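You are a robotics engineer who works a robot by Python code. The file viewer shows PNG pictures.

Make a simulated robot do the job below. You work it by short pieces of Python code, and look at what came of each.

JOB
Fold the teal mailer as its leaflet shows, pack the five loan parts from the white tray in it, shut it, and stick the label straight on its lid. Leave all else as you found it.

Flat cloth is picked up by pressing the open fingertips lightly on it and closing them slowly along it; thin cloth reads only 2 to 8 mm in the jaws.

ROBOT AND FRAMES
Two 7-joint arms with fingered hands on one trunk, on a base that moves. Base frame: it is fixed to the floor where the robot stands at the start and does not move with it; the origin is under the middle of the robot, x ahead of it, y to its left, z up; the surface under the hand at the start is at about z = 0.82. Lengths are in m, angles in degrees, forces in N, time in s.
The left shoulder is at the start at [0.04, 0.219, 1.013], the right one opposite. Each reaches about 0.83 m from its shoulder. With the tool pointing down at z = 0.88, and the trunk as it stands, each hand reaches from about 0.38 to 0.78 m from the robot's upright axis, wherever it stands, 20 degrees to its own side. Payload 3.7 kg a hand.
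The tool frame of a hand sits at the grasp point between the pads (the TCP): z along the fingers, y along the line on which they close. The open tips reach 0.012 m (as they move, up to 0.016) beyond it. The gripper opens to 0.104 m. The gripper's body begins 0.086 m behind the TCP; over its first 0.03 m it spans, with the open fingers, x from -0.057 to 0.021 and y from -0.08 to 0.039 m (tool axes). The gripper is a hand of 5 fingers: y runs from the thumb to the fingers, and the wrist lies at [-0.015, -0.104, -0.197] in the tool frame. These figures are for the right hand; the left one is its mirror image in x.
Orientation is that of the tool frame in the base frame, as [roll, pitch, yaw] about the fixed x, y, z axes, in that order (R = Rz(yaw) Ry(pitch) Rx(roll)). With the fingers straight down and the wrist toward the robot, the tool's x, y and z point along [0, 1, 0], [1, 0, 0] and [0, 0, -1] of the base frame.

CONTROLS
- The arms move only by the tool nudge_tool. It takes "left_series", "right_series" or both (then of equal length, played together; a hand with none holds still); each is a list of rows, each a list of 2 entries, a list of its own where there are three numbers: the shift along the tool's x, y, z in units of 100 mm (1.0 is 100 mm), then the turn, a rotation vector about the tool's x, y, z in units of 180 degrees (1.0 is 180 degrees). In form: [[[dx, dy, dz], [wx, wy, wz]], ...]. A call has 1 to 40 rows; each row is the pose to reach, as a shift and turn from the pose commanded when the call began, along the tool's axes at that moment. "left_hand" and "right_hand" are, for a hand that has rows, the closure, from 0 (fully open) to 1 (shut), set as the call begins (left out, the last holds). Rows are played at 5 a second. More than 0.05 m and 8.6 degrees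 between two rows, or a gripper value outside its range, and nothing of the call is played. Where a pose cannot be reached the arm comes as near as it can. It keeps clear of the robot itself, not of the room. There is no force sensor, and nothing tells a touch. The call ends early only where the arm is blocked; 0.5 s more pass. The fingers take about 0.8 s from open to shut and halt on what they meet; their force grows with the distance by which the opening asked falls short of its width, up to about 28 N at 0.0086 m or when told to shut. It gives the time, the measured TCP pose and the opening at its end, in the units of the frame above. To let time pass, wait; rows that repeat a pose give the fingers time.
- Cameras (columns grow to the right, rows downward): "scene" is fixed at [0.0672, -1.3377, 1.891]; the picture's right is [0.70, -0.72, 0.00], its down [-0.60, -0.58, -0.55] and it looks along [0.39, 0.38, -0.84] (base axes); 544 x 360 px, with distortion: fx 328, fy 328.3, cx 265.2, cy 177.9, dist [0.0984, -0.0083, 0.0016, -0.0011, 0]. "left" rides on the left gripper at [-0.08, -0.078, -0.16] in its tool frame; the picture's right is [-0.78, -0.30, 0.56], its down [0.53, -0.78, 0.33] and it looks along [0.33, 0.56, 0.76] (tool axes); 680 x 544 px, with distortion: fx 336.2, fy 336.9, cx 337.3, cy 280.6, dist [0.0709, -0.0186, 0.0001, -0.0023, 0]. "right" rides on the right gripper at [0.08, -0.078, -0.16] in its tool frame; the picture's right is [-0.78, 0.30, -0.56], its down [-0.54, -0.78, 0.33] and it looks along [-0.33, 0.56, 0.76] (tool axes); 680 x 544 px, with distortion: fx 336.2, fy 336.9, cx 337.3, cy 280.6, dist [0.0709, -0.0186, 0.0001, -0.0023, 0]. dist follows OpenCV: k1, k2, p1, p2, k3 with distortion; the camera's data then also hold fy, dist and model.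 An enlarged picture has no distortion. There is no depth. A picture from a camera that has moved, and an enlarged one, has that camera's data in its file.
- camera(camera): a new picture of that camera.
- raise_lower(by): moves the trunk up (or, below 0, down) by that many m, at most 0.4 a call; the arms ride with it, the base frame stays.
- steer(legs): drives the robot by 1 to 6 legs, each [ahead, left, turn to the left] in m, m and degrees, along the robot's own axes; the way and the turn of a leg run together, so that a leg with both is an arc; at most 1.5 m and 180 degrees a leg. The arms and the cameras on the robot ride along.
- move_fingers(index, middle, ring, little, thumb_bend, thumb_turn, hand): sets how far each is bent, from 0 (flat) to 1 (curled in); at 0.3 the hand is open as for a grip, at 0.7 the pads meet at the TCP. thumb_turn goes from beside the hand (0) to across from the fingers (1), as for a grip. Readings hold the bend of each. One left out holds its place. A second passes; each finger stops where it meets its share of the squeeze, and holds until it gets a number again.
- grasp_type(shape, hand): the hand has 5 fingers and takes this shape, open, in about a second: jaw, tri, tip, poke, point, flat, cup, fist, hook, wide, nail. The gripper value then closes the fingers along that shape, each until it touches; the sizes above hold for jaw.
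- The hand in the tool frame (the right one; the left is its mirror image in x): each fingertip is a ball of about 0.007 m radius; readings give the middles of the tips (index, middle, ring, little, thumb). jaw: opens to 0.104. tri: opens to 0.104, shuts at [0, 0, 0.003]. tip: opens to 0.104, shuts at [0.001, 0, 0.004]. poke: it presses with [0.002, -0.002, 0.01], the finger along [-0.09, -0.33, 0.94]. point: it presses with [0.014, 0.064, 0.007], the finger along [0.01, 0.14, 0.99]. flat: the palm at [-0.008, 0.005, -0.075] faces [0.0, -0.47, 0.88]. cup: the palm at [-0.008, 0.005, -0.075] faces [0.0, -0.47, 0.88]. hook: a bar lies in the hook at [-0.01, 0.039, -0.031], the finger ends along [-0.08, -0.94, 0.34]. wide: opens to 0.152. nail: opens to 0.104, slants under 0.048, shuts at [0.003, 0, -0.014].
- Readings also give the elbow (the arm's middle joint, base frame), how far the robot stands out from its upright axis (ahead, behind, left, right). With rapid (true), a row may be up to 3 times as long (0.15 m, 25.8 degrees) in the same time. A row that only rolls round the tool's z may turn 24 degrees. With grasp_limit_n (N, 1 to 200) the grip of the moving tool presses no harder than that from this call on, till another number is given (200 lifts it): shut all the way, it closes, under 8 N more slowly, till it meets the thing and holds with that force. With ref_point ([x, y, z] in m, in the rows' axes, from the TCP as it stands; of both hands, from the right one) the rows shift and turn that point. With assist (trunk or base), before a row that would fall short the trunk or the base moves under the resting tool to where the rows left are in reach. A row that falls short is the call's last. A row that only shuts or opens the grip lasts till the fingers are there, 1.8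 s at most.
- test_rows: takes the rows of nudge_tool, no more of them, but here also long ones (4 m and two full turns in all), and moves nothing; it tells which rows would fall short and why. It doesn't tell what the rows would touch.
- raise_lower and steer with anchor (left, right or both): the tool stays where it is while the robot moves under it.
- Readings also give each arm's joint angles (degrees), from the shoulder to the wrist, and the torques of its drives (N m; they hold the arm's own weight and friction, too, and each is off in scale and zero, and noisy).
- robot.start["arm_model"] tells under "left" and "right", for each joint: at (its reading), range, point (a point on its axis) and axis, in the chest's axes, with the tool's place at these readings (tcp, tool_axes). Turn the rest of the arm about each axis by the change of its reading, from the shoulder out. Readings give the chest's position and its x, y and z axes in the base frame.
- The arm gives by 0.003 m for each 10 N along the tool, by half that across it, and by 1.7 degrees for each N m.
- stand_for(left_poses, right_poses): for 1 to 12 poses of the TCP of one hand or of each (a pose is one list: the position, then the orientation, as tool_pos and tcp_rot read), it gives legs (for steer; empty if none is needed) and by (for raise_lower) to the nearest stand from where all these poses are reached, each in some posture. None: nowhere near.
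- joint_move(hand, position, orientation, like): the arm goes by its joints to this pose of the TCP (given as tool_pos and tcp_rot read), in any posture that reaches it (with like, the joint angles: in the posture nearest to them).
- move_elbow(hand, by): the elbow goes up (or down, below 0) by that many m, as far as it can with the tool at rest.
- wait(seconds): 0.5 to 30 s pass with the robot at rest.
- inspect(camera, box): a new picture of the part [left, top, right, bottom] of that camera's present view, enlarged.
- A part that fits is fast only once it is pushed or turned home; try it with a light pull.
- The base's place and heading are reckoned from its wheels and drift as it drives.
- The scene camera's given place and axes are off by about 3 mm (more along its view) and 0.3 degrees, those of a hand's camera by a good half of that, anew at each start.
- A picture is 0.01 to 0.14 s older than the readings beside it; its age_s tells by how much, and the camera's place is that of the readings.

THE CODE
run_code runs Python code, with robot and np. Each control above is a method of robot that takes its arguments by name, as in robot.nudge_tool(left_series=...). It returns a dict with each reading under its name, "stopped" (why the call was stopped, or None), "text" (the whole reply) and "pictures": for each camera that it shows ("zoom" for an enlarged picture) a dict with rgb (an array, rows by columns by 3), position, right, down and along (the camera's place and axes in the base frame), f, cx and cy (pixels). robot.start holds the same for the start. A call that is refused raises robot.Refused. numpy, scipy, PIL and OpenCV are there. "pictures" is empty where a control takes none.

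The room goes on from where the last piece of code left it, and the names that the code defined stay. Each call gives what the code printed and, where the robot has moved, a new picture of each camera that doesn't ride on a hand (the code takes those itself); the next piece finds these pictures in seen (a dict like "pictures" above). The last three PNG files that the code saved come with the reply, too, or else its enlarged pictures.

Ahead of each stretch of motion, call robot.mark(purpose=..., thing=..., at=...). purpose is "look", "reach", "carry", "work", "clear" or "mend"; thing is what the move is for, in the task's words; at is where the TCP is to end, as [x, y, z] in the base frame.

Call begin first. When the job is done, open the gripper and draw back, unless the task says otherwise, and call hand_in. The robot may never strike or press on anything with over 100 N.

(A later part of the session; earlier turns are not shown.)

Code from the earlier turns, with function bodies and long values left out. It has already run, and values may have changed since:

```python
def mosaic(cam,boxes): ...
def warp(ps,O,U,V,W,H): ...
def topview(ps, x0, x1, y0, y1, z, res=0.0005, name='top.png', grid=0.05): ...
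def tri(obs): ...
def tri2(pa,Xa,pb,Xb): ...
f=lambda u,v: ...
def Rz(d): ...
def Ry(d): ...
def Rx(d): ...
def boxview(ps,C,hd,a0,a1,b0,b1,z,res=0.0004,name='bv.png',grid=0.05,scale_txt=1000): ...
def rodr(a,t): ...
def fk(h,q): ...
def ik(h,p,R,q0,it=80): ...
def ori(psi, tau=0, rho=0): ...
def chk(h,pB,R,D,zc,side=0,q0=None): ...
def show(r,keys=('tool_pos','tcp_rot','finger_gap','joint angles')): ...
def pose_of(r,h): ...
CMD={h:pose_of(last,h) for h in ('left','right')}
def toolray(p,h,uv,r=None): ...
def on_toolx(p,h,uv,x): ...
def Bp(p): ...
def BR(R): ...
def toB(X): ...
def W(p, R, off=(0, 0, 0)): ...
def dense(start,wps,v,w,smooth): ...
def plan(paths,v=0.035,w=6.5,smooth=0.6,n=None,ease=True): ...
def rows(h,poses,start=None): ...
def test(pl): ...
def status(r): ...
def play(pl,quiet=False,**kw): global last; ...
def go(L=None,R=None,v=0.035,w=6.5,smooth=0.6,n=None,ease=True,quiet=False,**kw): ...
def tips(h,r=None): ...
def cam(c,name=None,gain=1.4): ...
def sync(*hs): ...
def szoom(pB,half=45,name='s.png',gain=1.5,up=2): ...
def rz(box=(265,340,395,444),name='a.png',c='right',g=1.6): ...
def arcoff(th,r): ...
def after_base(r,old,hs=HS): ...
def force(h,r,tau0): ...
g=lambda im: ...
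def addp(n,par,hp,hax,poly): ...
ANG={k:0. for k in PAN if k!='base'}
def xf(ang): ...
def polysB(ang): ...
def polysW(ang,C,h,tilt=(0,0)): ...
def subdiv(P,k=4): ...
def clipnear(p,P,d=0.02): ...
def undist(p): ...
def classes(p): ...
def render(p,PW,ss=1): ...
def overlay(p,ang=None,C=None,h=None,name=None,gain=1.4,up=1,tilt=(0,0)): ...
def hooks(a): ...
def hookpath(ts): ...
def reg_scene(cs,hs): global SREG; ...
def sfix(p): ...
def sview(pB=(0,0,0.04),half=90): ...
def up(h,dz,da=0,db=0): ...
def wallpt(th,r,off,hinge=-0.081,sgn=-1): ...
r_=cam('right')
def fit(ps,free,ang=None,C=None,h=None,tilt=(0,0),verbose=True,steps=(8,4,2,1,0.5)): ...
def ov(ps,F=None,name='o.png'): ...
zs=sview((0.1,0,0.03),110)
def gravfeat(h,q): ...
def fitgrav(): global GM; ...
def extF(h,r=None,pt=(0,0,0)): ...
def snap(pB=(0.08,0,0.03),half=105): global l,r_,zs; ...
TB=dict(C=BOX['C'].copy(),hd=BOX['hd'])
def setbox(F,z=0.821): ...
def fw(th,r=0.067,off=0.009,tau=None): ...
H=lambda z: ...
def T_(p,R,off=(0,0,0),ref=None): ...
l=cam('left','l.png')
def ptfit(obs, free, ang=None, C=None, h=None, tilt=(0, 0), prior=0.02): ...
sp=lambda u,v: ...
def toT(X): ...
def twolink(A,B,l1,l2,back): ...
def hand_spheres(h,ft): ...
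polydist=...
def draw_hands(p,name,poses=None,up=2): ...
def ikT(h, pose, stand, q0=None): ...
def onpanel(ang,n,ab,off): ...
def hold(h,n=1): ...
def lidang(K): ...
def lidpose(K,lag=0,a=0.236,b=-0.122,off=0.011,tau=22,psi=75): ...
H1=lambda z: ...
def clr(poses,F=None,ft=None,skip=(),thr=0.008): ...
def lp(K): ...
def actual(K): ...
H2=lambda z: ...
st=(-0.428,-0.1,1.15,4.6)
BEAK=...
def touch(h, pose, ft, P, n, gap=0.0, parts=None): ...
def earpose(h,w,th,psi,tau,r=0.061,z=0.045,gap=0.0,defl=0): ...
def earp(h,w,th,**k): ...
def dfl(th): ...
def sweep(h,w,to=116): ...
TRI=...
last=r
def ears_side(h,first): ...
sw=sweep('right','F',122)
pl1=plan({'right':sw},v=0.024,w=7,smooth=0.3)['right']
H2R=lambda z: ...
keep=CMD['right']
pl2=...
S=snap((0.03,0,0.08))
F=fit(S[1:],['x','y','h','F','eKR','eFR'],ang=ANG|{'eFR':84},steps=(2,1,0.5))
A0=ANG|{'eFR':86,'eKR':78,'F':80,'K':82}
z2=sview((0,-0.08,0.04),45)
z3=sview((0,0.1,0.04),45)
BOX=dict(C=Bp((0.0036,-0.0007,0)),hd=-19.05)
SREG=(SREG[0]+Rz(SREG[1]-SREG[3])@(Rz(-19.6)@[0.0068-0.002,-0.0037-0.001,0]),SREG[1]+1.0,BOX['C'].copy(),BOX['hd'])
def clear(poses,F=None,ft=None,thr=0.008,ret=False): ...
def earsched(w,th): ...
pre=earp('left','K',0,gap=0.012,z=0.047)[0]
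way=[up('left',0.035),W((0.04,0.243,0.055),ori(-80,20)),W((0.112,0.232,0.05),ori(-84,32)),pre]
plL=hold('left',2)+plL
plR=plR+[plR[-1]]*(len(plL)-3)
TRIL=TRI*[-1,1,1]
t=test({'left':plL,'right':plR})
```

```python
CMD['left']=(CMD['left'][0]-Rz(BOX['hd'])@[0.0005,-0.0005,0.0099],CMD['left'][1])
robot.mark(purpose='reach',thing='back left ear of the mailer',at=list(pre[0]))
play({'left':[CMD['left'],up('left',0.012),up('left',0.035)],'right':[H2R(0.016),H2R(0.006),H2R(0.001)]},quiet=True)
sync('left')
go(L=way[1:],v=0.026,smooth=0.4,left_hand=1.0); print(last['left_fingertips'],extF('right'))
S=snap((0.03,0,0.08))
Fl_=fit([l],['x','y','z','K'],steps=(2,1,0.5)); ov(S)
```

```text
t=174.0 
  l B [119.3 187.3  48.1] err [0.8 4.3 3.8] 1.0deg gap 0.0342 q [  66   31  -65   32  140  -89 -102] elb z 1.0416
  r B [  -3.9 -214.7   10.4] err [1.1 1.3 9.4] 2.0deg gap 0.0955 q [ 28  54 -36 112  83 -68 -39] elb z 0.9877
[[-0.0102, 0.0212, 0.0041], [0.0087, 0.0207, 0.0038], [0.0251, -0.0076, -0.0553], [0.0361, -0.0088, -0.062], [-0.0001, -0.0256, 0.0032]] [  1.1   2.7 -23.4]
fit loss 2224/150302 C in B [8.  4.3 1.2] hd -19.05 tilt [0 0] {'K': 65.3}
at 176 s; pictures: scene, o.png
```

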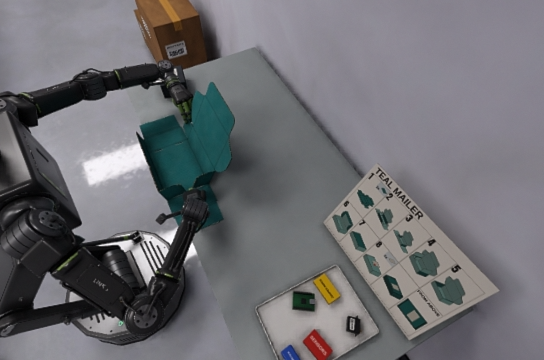

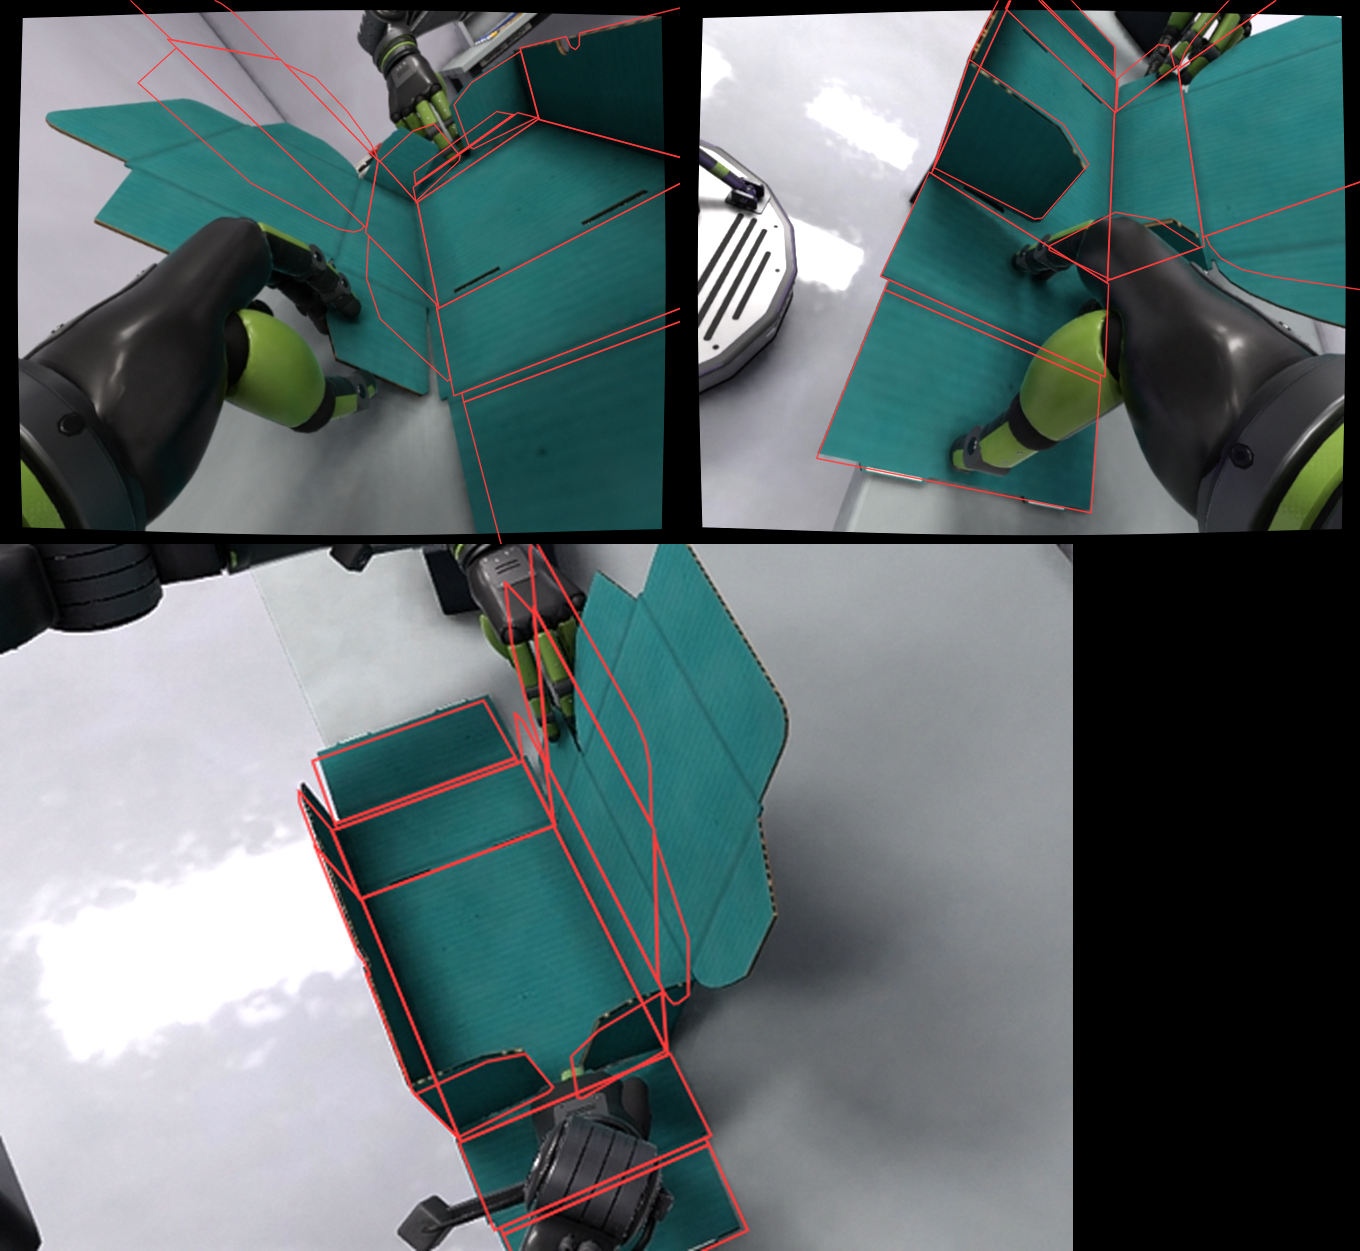

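```python
robot.mark(purpose='mend',thing='back left ear of the mailer',at=list(W((0.07,0.232,0.048),ori(-85,33))[0]))
go(L=[W((0.068,0.198,0.048),ori(-85,33)),W((0.068,0.235,0.048),ori(-85,33))],v=0.022,smooth=0.4); print(last['left_fingertips'])
S=snap((0.03,0,0.08))
F=fit(S,['x','y','h','K','lid','eKL','F'],steps=(4,2,1,0.5)); ov(S,F)
Fl_=fit([l],['x','y','z','K','lid','eKL'],*F,steps=(2,1,0.5))
```

```text
t=178.1 
  l B [ 68.9 231.8  49.6] err [ 0.9 -3.2  1.6] 0.9deg gap 0.0 q [  60   43  -64   46  142  -88 -101] elb z 1.0396
  r B [  -3.6 -211.7    9.9] err [1.4 4.3 8.9] 2.4deg gap 0.0931 q [ 28  53 -36 112  83 -68 -40] elb z 0.9855
[[-0.0099, 0.0038, 0.0043], [0.0094, 0.0044, 0.0027], [0.0244, -0.0049, -0.0661], [0.0369, -0.0054, -0.0703], [0.0029, -0.0007, -0.002]]
fit loss 3742/288312 C in B [-10.5  31.3   0. ] hd -13.99 tilt [0 0] {'K': 81.8, 'lid': -4.2, 'eKL': -1.0, 'F': 77.6}
fit loss 918/138157 C in B [-9.9 33.9  2.6] hd -13.99 tilt [0 0] {'K': 80.9, 'lid': -3.3, 'eKL': 0.2}
at 180 s; pictures: scene, o.png
```

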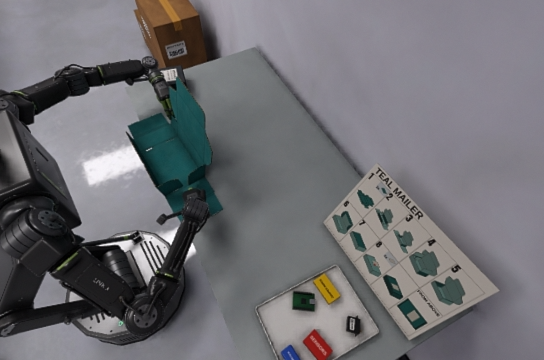

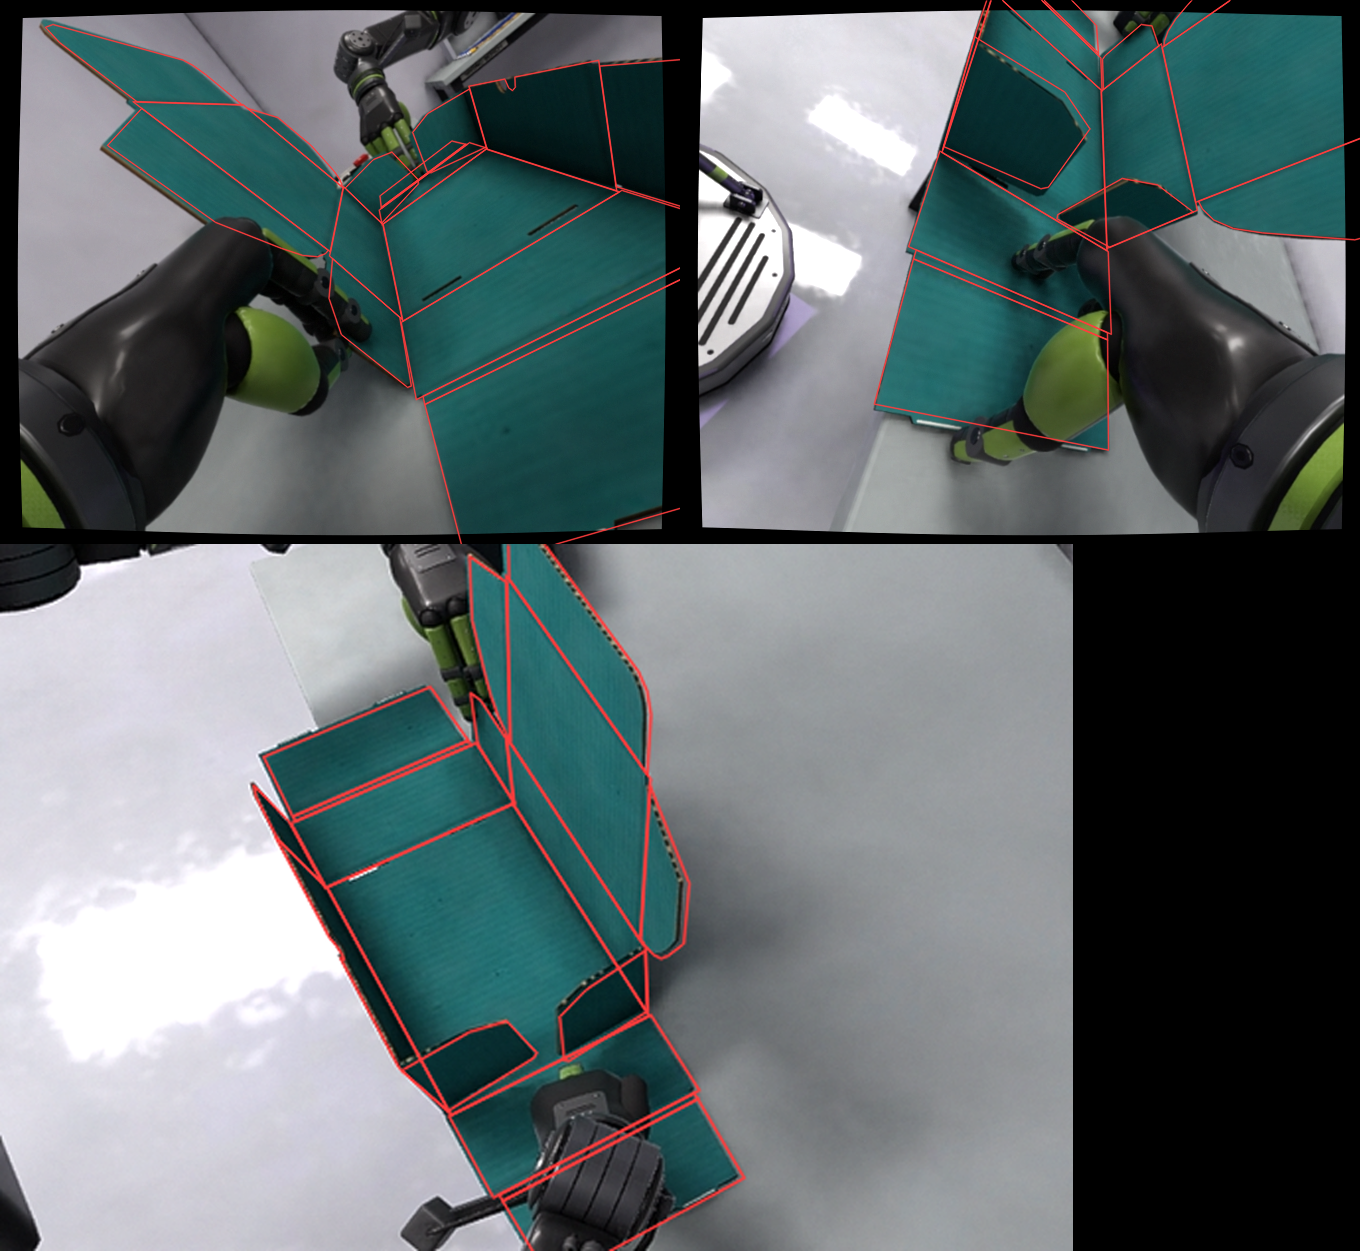

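```python
BOX=dict(C=np.array([F[1][0],F[1][1],0.821]),hd=F[2]); ANG.update(F[0])
SREGold=SREG
p,R=CMD['left']
robot.mark(purpose='mend',thing='back left ear of the mailer',at=list(p+Rz(BOX['hd'])@[0,0.045,0.005]))
play({'left':[(p,R)]},left_hand=0.8,quiet=True); print(last['left_fingertips'])
play({'left':[(p+Rz(BOX['hd'])@np.array([0,0.045,0.006])*t,R) for t in (0.25,0.7,1)]})
print(tips('left')*1000)
S=snap((0.03,0,0.08))
F=fit(S,['x','y','h','K','lid','eKL','F'],steps=(2,1,0.5)); ov(S,F)
z2=sview((0,-0.08,0.04),45); overlay(z2,F[0],F[1],F[2],name='a.png',up=2)
```

```text
[[-0.0078, 0.0205, 0.0032], [0.0093, 0.0205, 0.0039], [0.0249, -0.0075, -0.0559], [0.0364, -0.0075, -0.0627], [0.0005, -0.0183, 0.0028]]
t=184.0 
  l B [ 95.5 244.1  53.9] err [-0.6  3.1 -0.1] 0.4deg gap 0.0234 q [  63   42  -63   34  140  -98 -105] elb z 1.0444
  r B [ -12.5 -240.8   10.5] err [3.8 6.  9.5] 2.9deg gap 0.092 q [ 28  54 -36 112  84 -67 -40] elb z 0.9851
[[ 87.6131 227.9801  61.4041]
 [105.015  226.8464  60.2638]
 [120.3596 281.1332  96.4828]
 [131.8502 284.8748 102.1798]
 [ 96.0522 257.8398  41.4895]]
fit loss 4023/243483 C in B [ 1.8 -1.5  0. ] hd -14.53 tilt [0 0] {'K': 82.0, 'lid': -5.8, 'eKL': 0.3, 'F': 77.4}
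at 188 s; pictures: scene, o.png, a.png
```

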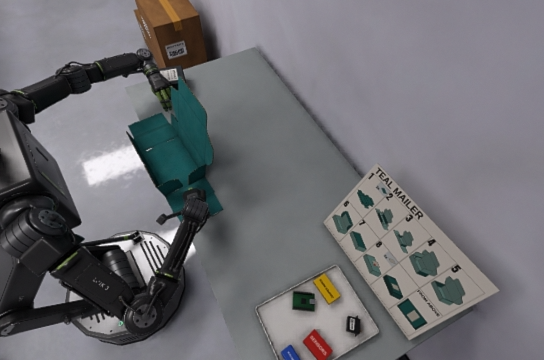

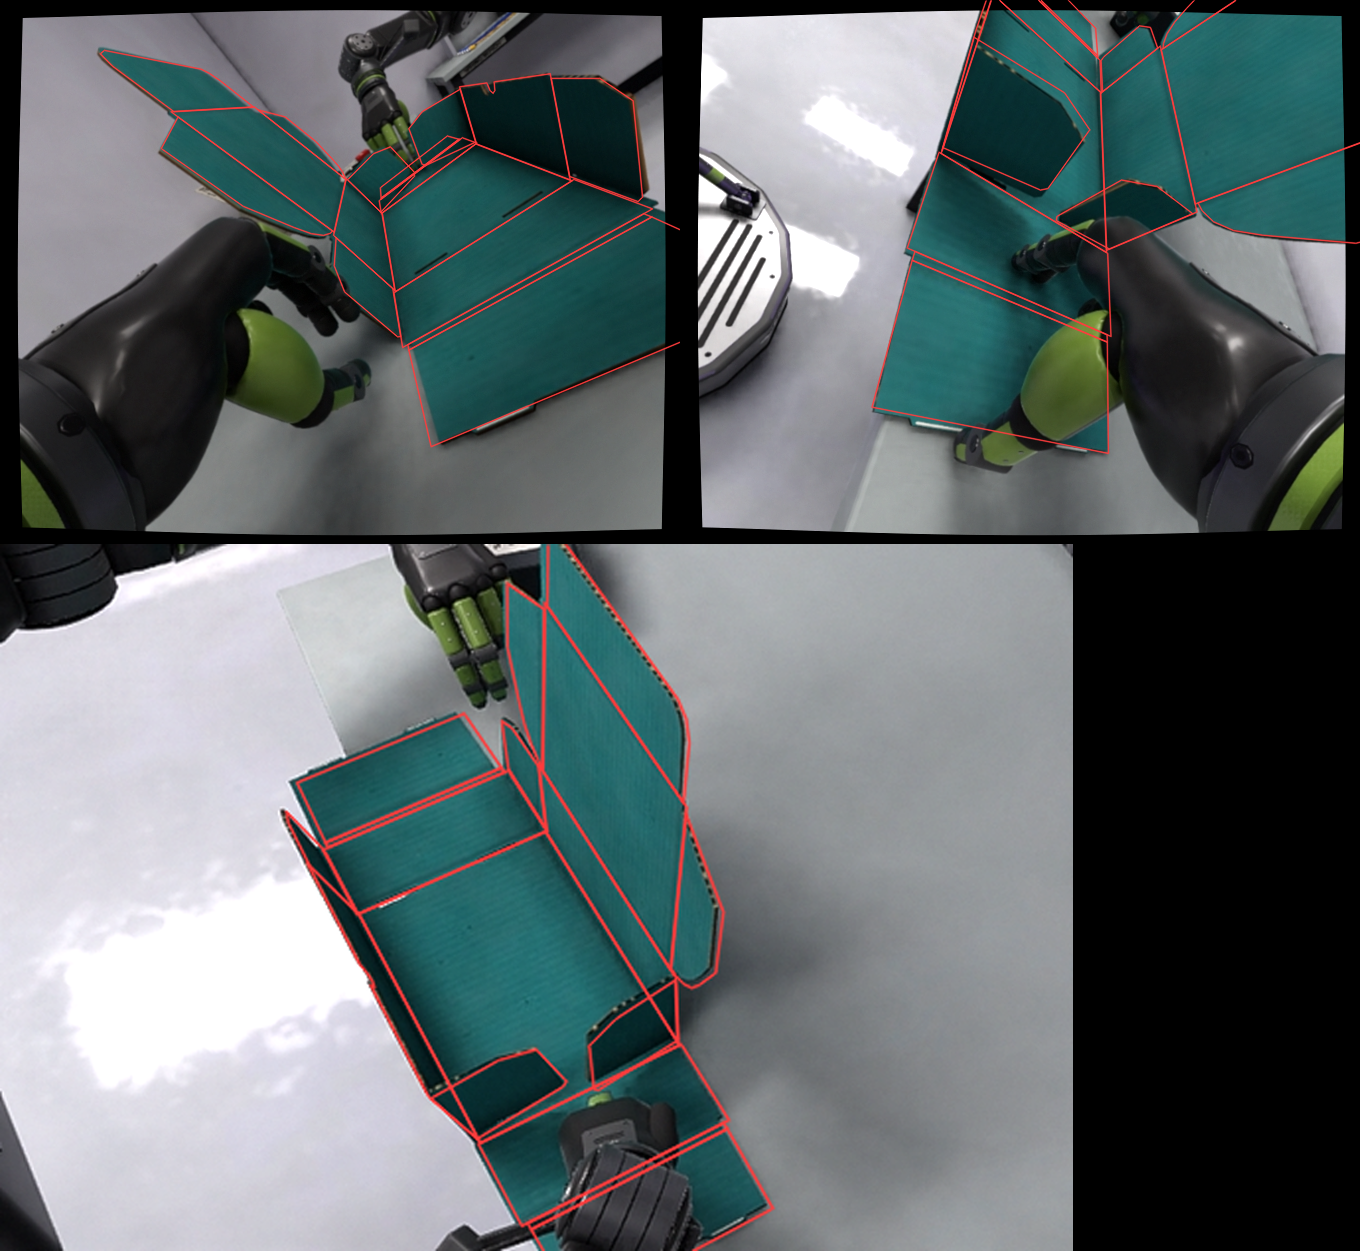

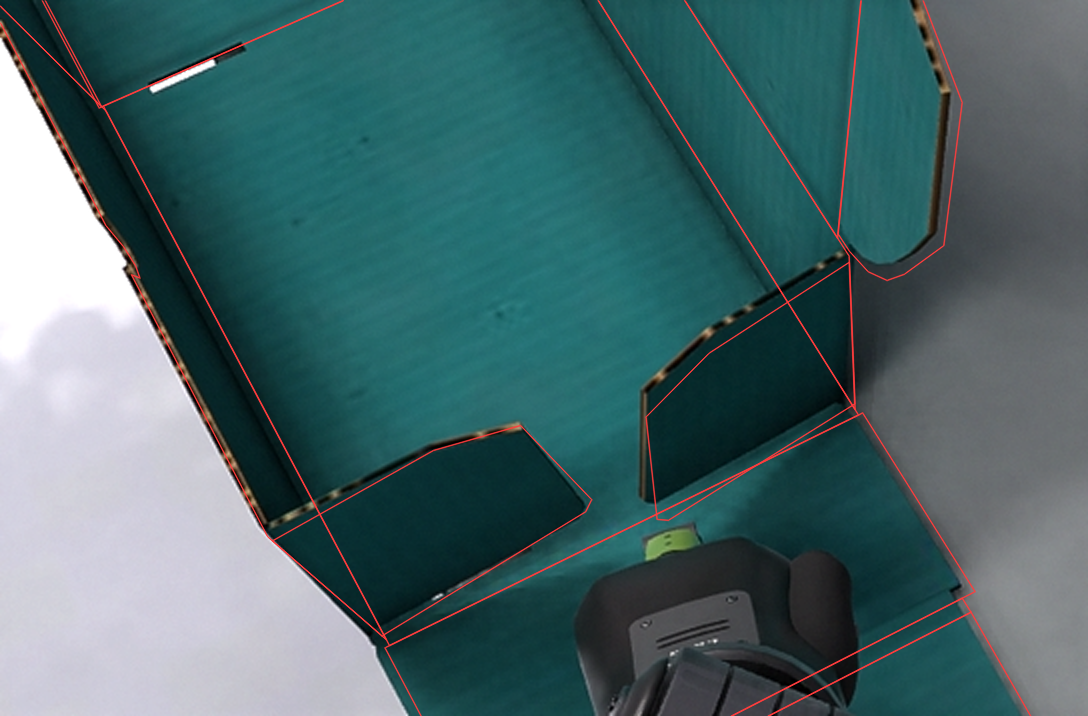

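```python
BOX=dict(C=Bp((0.0015,-0.0005,0)),hd=-14.4); ANG.update({'F':78,'K':81,'lid':-5,'eKL':0,'eKR':80,'eFR':89})
sync('left')
H2R=lambda z: W((-0.003,-0.21,z),ori(84))
pre=earp('left','K',0,gap=0.011,z=0.047)[0]
plR=[up('right',0.012),up('right',0.024,0,0.006),H2R(0.026),H2R(0.016),H2R(0.007),H2R(0.001)]
lm=W((0.128,0.235,0.048),ori(-85,33)); p,R=CMD['left']
plL=plan({'left':[lm]},n=6)['left']
robot.mark(purpose='reach',thing='back left ear of the mailer',at=list(pre[0]))
play({'left':plL,'right':plR},left_hand=1.0,quiet=True); print(last['left_fingertips'],last['left_finger_gap'])
if last['left_finger_gap']<0.004:
    go(L=[pre],v=0.025)
    S=snap((0.03,0,0.08)); ov(S)
```

```text
[[-0.0098, 0.0028, 0.0039], [0.0097, 0.0008, 0.0016], [0.0243, -0.0046, -0.0645], [0.0368, -0.0061, -0.071], [-0.0007, 0.0009, 0.0019]] 0.0
t=192.6 
  l B [120.6 183.9  42.1] err [-0.7  0.9 -0.1] 0.4deg gap 0.0 q [ 60  39 -60  42 138 -85 -99] elb z 1.0312
  r B [  -3.4 -208.5   12. ] err [-0.4  1.5 11. ] 2.1deg gap 0.0962 q [ 34  46 -40 108  83 -73 -43] elb z 0.9728
at 194 s; pictures: scene, o.png
```

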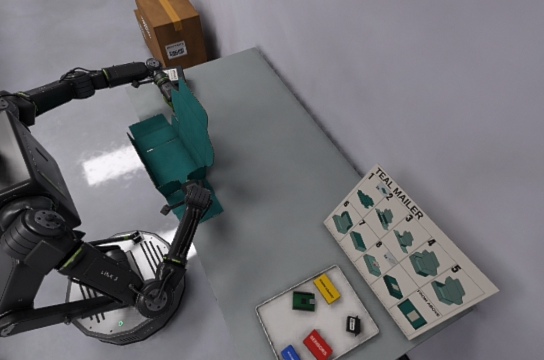

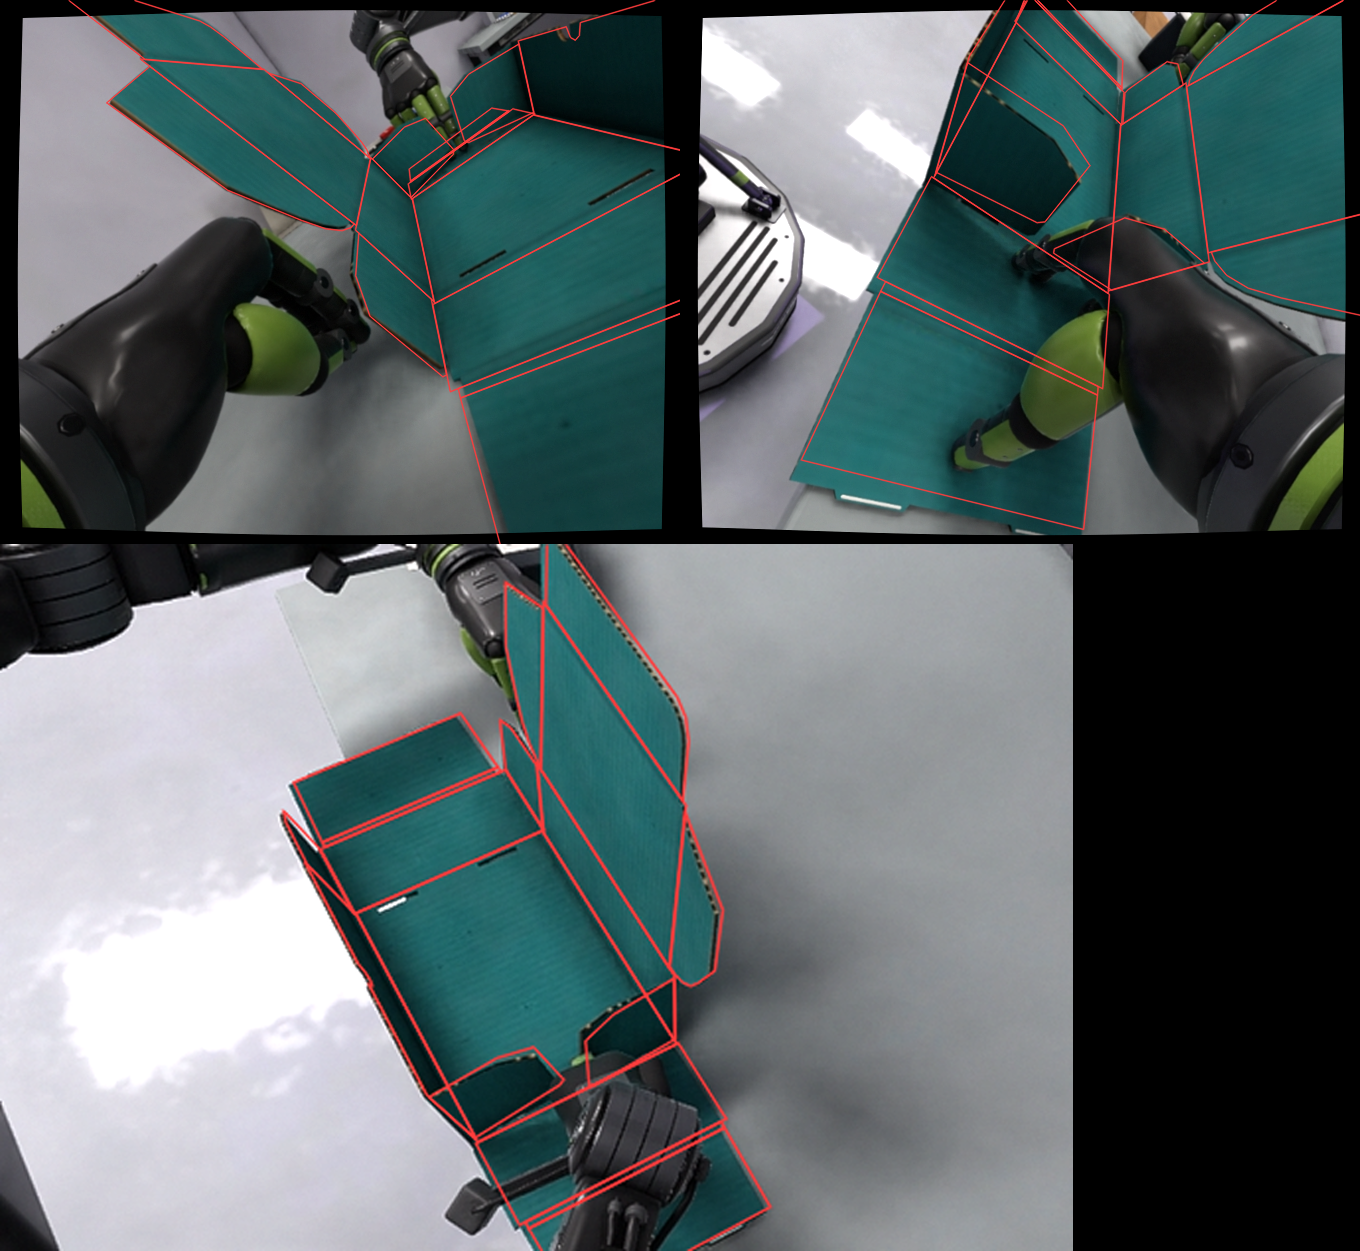

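```python
BEAK['left']=np.array(last['left_fingertips'])
sw=sweep('left','K',120); pl1=plan({'left':sw},v=0.026,w=7,smooth=0.3)['left']
pre2=earp('left','F',0,gap=0.011,z=0.047)[0]
way=[W((0.02,0.165,0.052),ori(-72,36)),W((-0.05,0.235,0.05),ori(-76,37)),W((-0.118,0.23,0.047),ori(-72,36)),pre2]
keep=CMD['left']; CMD['left']=pl1[-1]; pl2=plan({'left':way},v=0.034,smooth=0.35)['left']
CMD['left']=pl2[-1]; pl3=plan({'left':sweep('left','F',120)},v=0.026,w=7,smooth=0.3)['left']
CMD['left']=pl3[-1]; pl4=plan({'left':[W((-0.024,0.175,0.056),ori(-88,38))]},v=0.026)['left']; CMD['left']=keep
print([clr({'left':p},(ANG|{'eKL':83},BOX['C'],BOX['hd'],(0,0)),BEAK,thr=0.008) for p in pl2])
t=test({'left':pl1+pl2+pl3+pl4}); print(t[:200]); assert t.startswith('every')
robot.mark(purpose='work',thing='back left ear of the mailer',at=list(pl1[-1][0]))
play({'left':pl1},quiet=True)
robot.mark(purpose='work',thing='front left ear of the mailer',at=list(pl3[-1][0]))
play({'left':pl2+pl3+pl4})
S=snap((0.03,0,0.08))
F=fit([l,zs],['x','y','h','K','lid','F'],ang=ANG|{'eKL':83,'eFL':83},steps=(2,1,0.5)); ov(S,F)
z2=sview((0,0.08,0.04),45); overlay(z2,F[0],F[1],F[2],name='a.png',up=2)
```

```text
['l.middle/eKL:-1 l.ring/eKL:6 l.thumb/eKL:-6', 'l.index/eKL:1 l.thumb/eKL:8', '', '', '', '', '', '', '', 'l.ring/eFL:5']
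every row is in reach
left fingertips at the last pose, as now bent (base frame): [[0.378, -0.362, 0.875], [0.397, -0.364, 0.876], [0.421, -0.321, 0.926], [0.434, -0.32, 0.929], [0.387, -0.361, 0.877]
t=205.2 
  l B [-23.4 175.2  54.9] err [ 0.6  0.2 -1.1] 0.5deg gap 0.0 q [ 22  55 -25  86 133 -79 -88] elb z 0.9807
  r B [  -2.3 -207.5   11.6] err [ 0.7  2.5 10.6] 1.8deg gap 0.0931 q [ 35  46 -40 108  82 -74 -42] elb z 0.9715
fit loss 1676/116167 C in B [ 0.  -1.3  0. ] hd -13.83 tilt [0 0] {'K': 78.6, 'lid': -4.0, 'F': 84.1}
at 209 s; pictures: scene, o.png, a.png
```

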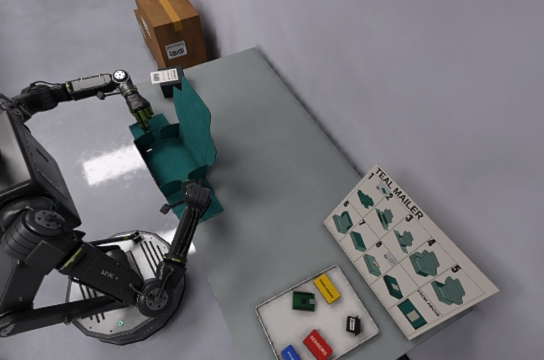

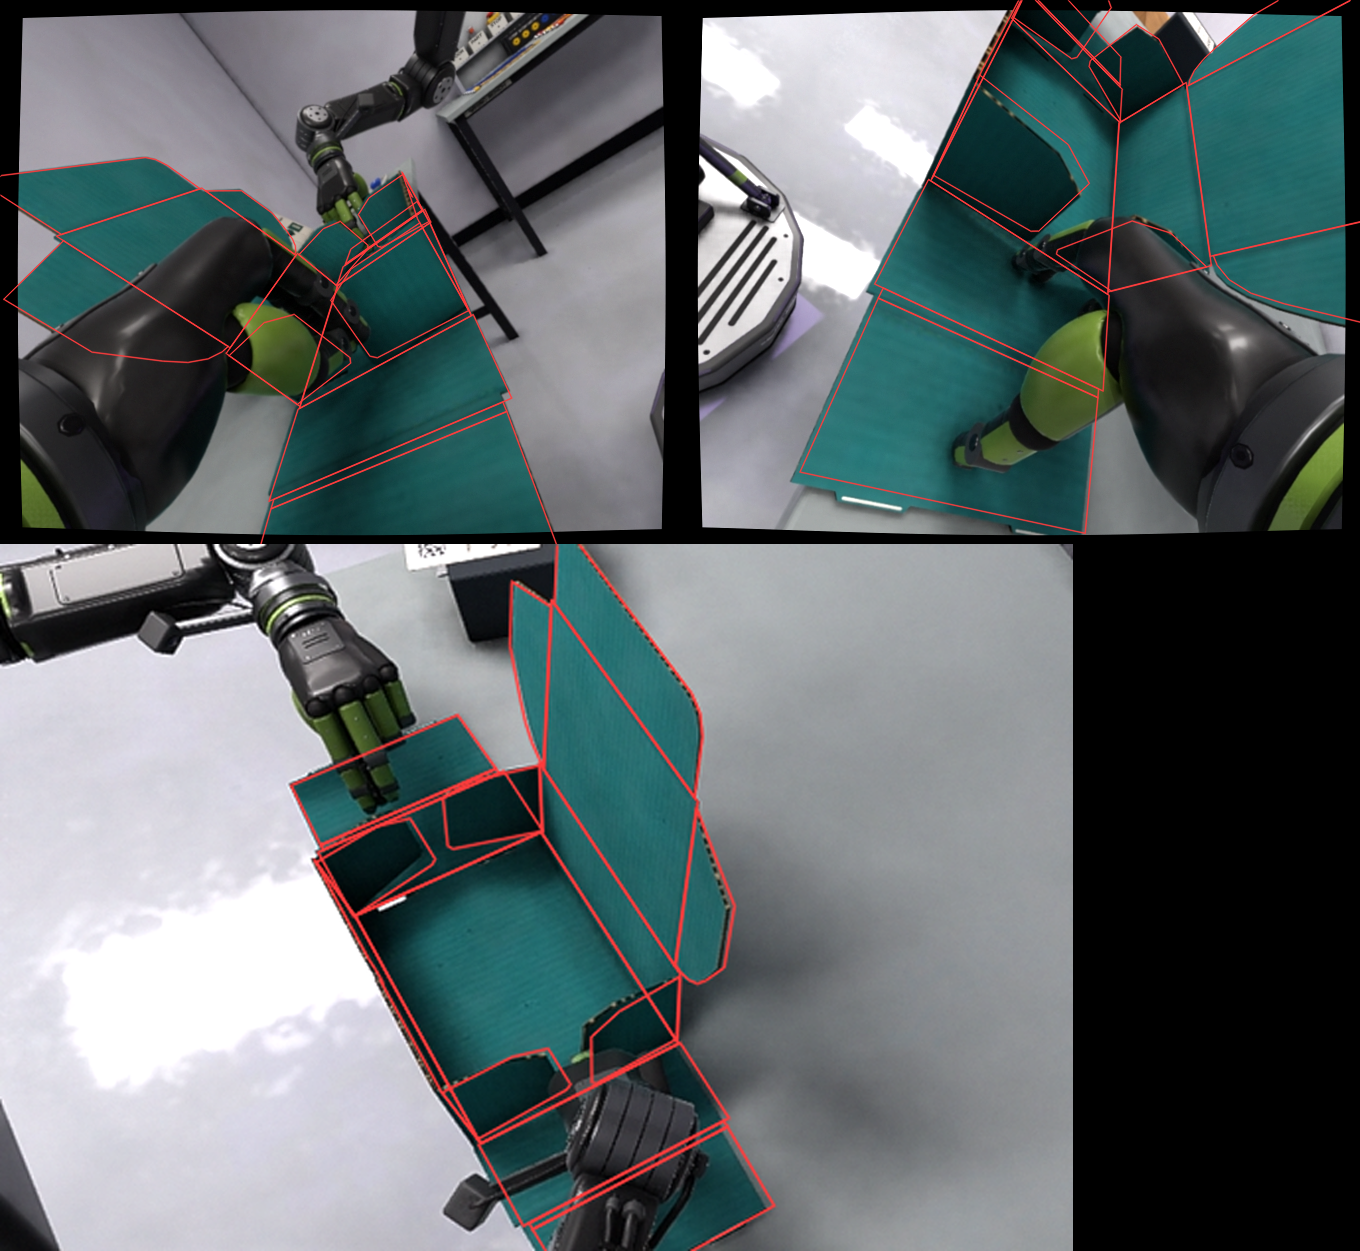

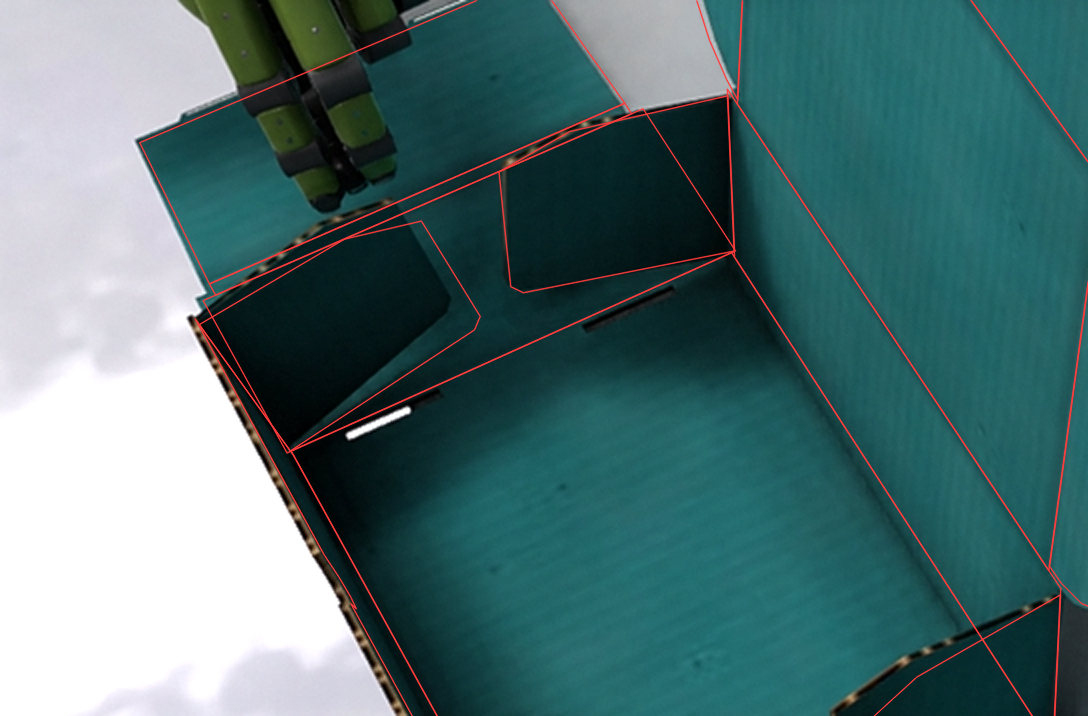

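```python
BOX=dict(C=Bp((0.0,-0.001,0)),hd=-13.9); ANG.update({'F':83,'K':79,'lid':-4,'eKL':83,'eFL':73,'eKR':82,'eFR':84})
print('box in TB',toT(BOX['C']),BOX['hd']-TB['hd'])
J55={'right':np.array([[0.006,0.029,0.0048],[-0.0104,0.029,0.0043],[-0.0265,0.030,0],[-0.042,0.032,-0.012],[0,-0.0305,0.003]])}; J55['left']=J55['right']*[-1,1,1]
FING=('index','middle','ring','little')
def sideang(S_,s_,phi):
    an=dict(ANG); an['s'+S_]=s_; an['r'+S_]=phi/2 if phi<30 else min(phi-15,90) ; an['i'+S_]=phi-an['r'+S_]
    if s_>50:
        for w in 'FK': an['e'+w+S_]=max(an['e'+w+S_],np.interp(s_,[50,90],[78,90]))
    return an
def sidepose(h,s_,phi,d,a,psi,tau,gap=0.0):
    sg=1 if h=='left' else -1; S_='L' if sg>0 else 'R'; an=sideang(S_,s_,phi); n='i'+S_; T=xf(an)[n]
    p=onpanel(an,n,(a,sg*(0.2095+d)),0.008); tip=J55[h][:2].mean(0)
    return touch(h,W(p,ori(-sg*psi,tau),tip),J55[h],polysW(an,BOX['C'],BOX['hd'])[n],Rz(BOX['hd'])@T[0][:,2],gap,FING),an
def sidekeys(a0,psi0):
    return [(0,0,0.05,a0,psi0,72),(10,10,0.05,a0+0.002,psi0+3,72),(22,22,0.052,a0+0.006,psi0+9,72),(36,28,0.053,a0+0.012,psi0+0.38*(90-psi0),69),(52,29,0.053,a0+0.02,psi0+0.58*(90-psi0),63),(68,30,0.053,-0.02,psi0+0.8*(90-psi0),54),(82,30,0.053,-0.012,87,45),(90,33,0.052,-0.01,90,36),(90,48,0.05,-0.01,90,27),(90,62,0.047,-0.01,90,22),(90,76,0.043,-0.01,90,22),(90,90,0.040,-0.01,90,22)]
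H3=lambda h,z: W((-0.012,0.048*(1 if h=='left' else -1),z),ori(-88 if h=='left' else 88))
TRI13=TRI.copy(); TRI13[:2,1]-=0.007; TRI13[4,1]+=0.007
q=last['left_joint angles']
for k in sidekeys(-0.056,40):
    ps,an=sidepose('left',*k); tp=toB(ps[0]+J55['left']@ps[1].T)
    print(k[:2],np.round(tp[0]*1000),np.round(tp[4]*1000),clr({'left':ps,'right':H3('right',0.012)},(an,BOX['C'],BOX['hd'],(0,0)),{'left':J55['left'],'right':TRI13},('r.index/base','r.middle/base','r.thumb/base','r.index/table','r.middle/table','r.thumb/table'),thr=0.008),'|',ikT('left',ps,st))
```

```text
box in TB [-0.0127 -0.0109  0.    ] 3.1599999999999984
(0, 0) [-61. 253. -39.] [-73. 271. -95.] l.index/iL:7 l.middle/iL:0 l.ring/iL:8 l.ring/table:8 l.little/table:7 | err 0.000 mg  21 q [  -6   10   42   67  121  -94 -111] elbz 0.84 wrist [0.21 0.48 0.72]
(10, 10) [-59. 258.   8.] [-70. 276. -48.] l.index/iL:0 l.middle/iL:2 | err 0.000 mg  23 q [  -7   11   41   77  122  -92 -101] elbz 0.84 wrist [0.22 0.49 0.76]
(22, 22) [-56. 246.  58.] [-65. 265.   2.] l.index/iL:0 | err 0.000 mg  25 q [ -7  14  39  85 124 -90 -92] elbz 0.84 wrist [0.24 0.5  0.81]
(36, 28) [-51. 222.  94.] [-58. 245.  39.] l.index/iL:0 l.middle/iL:8 | err 0.000 mg  25 q [ -5  19  33  89 125 -90 -84] elbz 0.85 wrist [0.28 0.49 0.86]
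(52, 29) [-44. 192. 119.] [-48. 220.  67.] l.index/iL:0 l.middle/iL:6 | err 0.000 mg  26 q [ -1  26  25  92 125 -89 -78] elbz 0.87 wrist [0.32 0.48 0.91]
(68, 30) [-28. 155. 134.] [-28. 192.  87.] l.index/iL:0 l.middle/iL:3 | err 0.000 mg  26 q [  9  35  10  92 124 -89 -73] elbz 0.90 wrist [0.38 0.45 0.97]
(82, 30) [-20. 122. 137.] [-16. 166.  97.] l.index/iL:0 l.middle/iL:1 l.ring/iL:6 | err 0.000 mg  28 q [ 19  40  -3  93 122 -87 -70] elbz 0.93 wrist [0.42 0.42 1.01]
(90, 33) [-18. 101. 134.] [-12. 150. 100.] l.index/iL:0 l.middle/iL:0 l.ring/iL:4 | err 0.000 mg  31 q [ 26  44 -14  96 119 -84 -67] elbz 0.95 wrist [0.43 0.38 1.04]
(90, 48) [-18.  89. 124.] [-12. 143.  99.] l.index/iL:0 l.middle/iL:0 l.ring/iL:4 | err 0.000 mg  35 q [ 32  49 -23 100 115 -80 -62] elbz 0.98 wrist [0.43 0.36 1.06]
(90, 62) [-18.  82. 113.] [-12. 138.  93.] l.index/iL:0 l.middle/iL:0 l.ring/iL:5 | err 0.000 mg  38 q [ 36  51 -30 102 112 -77 -60] elbz 0.99 wrist [0.43 0.34 1.07]
(90, 76) [-18.  79. 101.] [-12. 135.  80.] l.thumb/eFL:8 l.thumb/sL:2 l.thumb/rL:2 l.index/iL:0 l.middle/iL:0 l.ring/iL:5 l.thumb/iL:7 | err 0.000 mg  39 q [ 35  50 -30 101 111 -76 -61] elbz 0.99 wrist [0.43 0.33 1.06]
(90, 90) [-18.  79.  90.] [-12. 134.  69.] l.thumb/eFL:3 l.thumb/sL:1 l.thumb/rL:6 l.index/iL:0 l.middle/iL:0 l.ring/iL:5 | err 0.000 mg  39 q [ 34  49 -30 101 110 -76 -62] elbz 0.98 wrist [0.43 0.33 1.05]
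at 209 s; pictures: none, as the robot has not moved
```

```python
sync('left')
P0=sidepose('left',0,0,0.05,-0.056,40,72,gap=0.012)[0]
Lout=(P0[0]+Rz(BOX['hd'])@[-0.075,0.05,0.03],P0[1])
Lp=[W((-0.06,0.24,0.065),ori(-78,45)),W((-0.13,0.31,0.04),ori(-55,62)),Lout]
Rp=[up('right',0.07),W((-0.01,-0.18,0.112),ori(86)),W((-0.012,-0.055,0.112),ori(88)),H3('right',0.085),H3('right',0.03)]
pl=plan({'left':Lp,'right':Rp},v=0.036,smooth=0.45)
print([clr({'left':a,'right':b},None,{'left':BEAK['left'],'right':TRI},thr=0.005) for a,b in zip(pl['left'],pl['right'])])
t=test(pl); print(t[:200]); assert t.startswith('every')
robot.mark(purpose='reach',thing='base of the mailer',at=list(H3('right',0.012)[0]))
play(pl,right_hand=0.13); print(tips('right')*1000)
robot.mark(purpose='reach',thing='left side wall of the mailer',at=list(P0[0]))
r=robot.grasp_type(shape='jaw',hand='left'); last=r
S=snap((0.03,0,0.08))
Fr_=fit([r_],['x','y','z','h','F','K'],steps=(2,1,0.5)); Fl_=fit([l],['x','y','z'],steps=(2,1,0.5));ov(S)
```

```text
['', '', '', '', '', '', '', '', '', '', '']
every row is in reach
left fingertips at the last pose, as now bent (base frame): [[0.299, -0.205, 0.778], [0.313, -0.192, 0.778], [0.286, -0.129, 0.793], [0.293, -0.118, 0.793], [0.304, -0.197, 0.778
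t=214.8 
  l B [-143.2  315.5  -42.2] err [-0.6 -0.8  1. ] 0.6deg gap 0.0 q [ -23   23   32   70  145  -92 -116] elb z 0.8763
  r B [-13.6 -47.6  30.9] err [-1.6  0.4  0.9] 0.4deg gap 0.0901 q [ 47  24 -54 105  69 -77 -25] elb z 0.9545
[[ -20.8941    4.3618   27.1651]
 [  -3.2164    3.3376   26.9943]
 [  10.5504  -55.2022   85.819 ]
 [  22.9965  -56.7962   92.7365]
 [ -15.5112 -100.7474   27.9138]]
fit loss 1181/102806 C in B [-0.8 -1.8 -1.5] hd -14.27 tilt [0 0] {'F': 94.9, 'K': 79.1}
fit loss 321/23796 C in B [ 1.4 -3.2  0.2] hd -13.90 tilt [0 0] {}
at 216 s; pictures: scene, o.png
```

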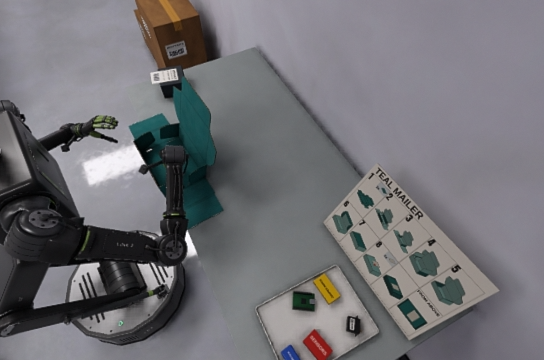

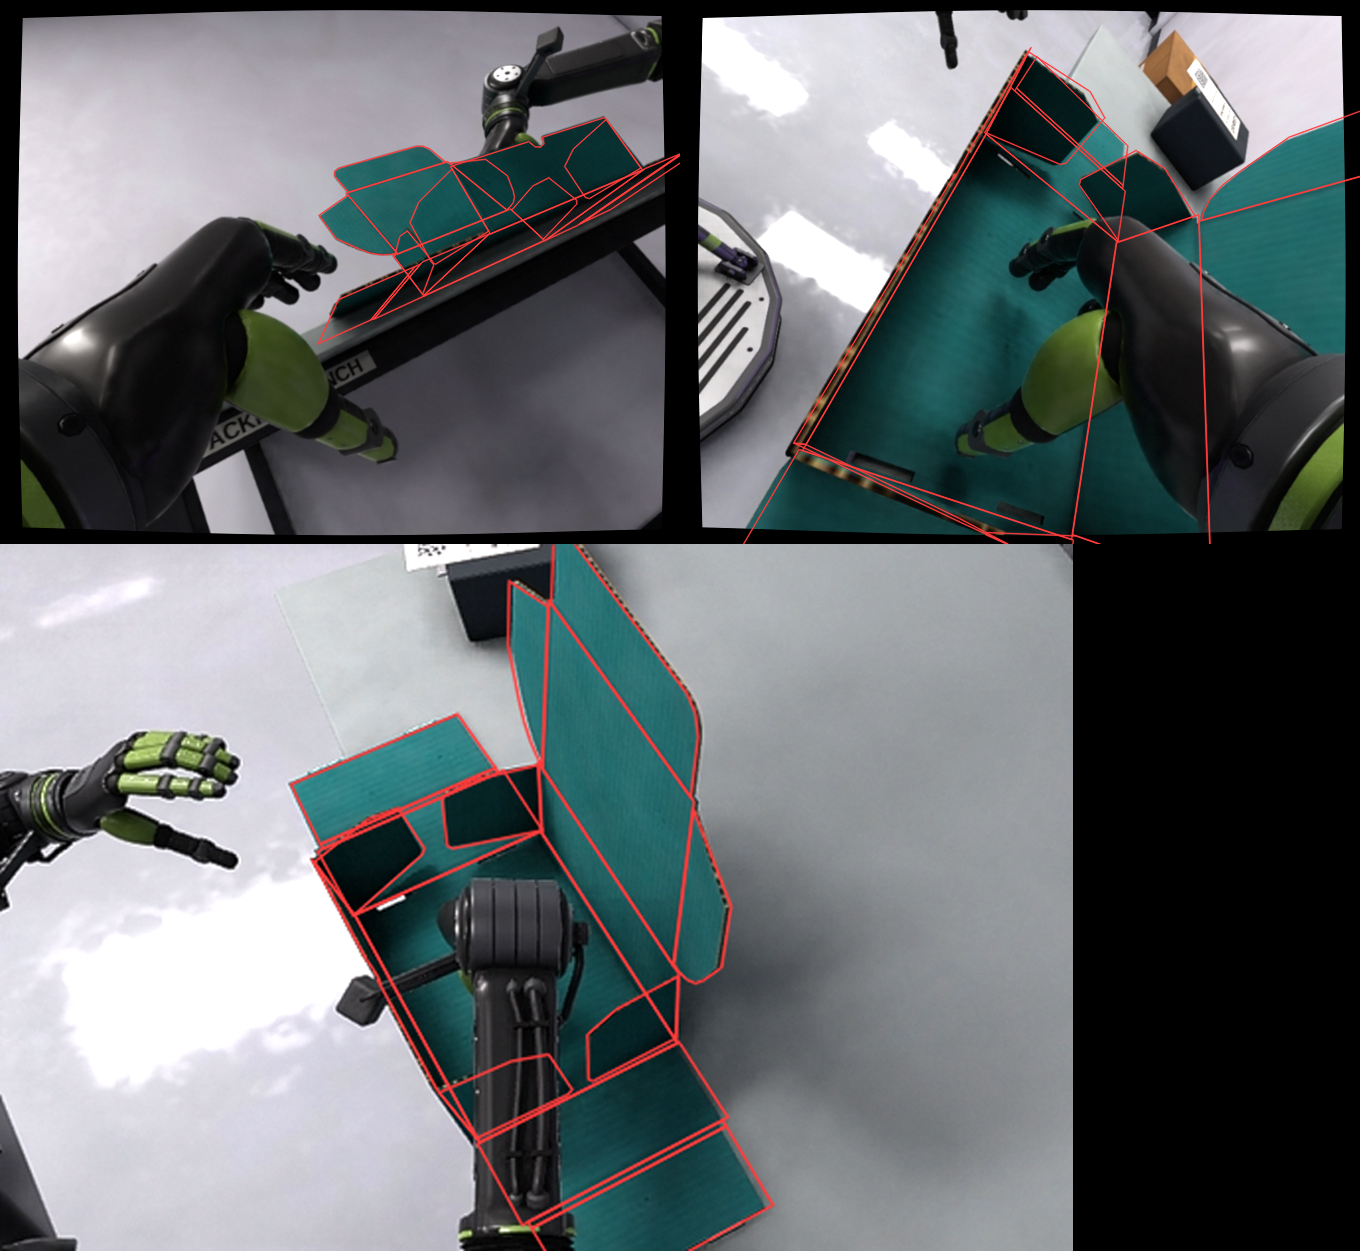

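```python
sync()
Lp=[(Lout[0]+[0,0,-0.03*t],Lout[1]) for t in (0.3,0.6,0.85,1,1,1)]
Rp=[H3('right',z) for z in (0.02,0.012,0.005,0.001,0.001,0.001)]
play({'left':Lp,'right':Rp},left_hand=0.52,quiet=True); print(last['left_fingertips'],last['left_finger_gap'],extF('right'))
if abs(last['left_finger_gap']-0.05)<0.006:
    J55['left']=np.array(last['left_fingertips']); J55['right']=J55['left']*[-1,1,1]
    P0=sidepose('left',0,0,0.05,-0.056,40,72,gap=0.008)[0]
    go(L=[P0],v=0.03); print(tips('left')*1000)
    S=snap((0.0,0.1,0.05)); ov(S)
```

```text
[[-0.0058, 0.0328, 0.0041], [0.0109, 0.0328, 0.0034], [0.0271, 0.0328, 0.0008], [0.0428, 0.0342, -0.0118], [-0.0004, -0.0323, 0.0029]] 0.0502 [ -0.6   1.  -19.4]
t=219.7 
  l B [-68.2 265.7 -77.1] err [-0.1 -0.7 -0.6] 0.7deg gap 0.0502 q [ -11   20   24   63  140  -86 -121] elb z 0.8586
  r B [-11.2 -48.1  11.5] err [ 0.8 -0.1 10.5] 1.3deg gap 0.0899 q [ 45  24 -54 103  68 -74 -28] elb z 0.9508
[[ -61.3591  252.5422  -46.983 ]
 [ -51.1592  265.783   -46.8332]
 [ -42.6704  279.8054  -46.1165]
 [ -41.4979  299.313   -41.0878]
 [ -73.7642  269.6722 -108.7996]]
at 220 s; pictures: scene, o.png
```

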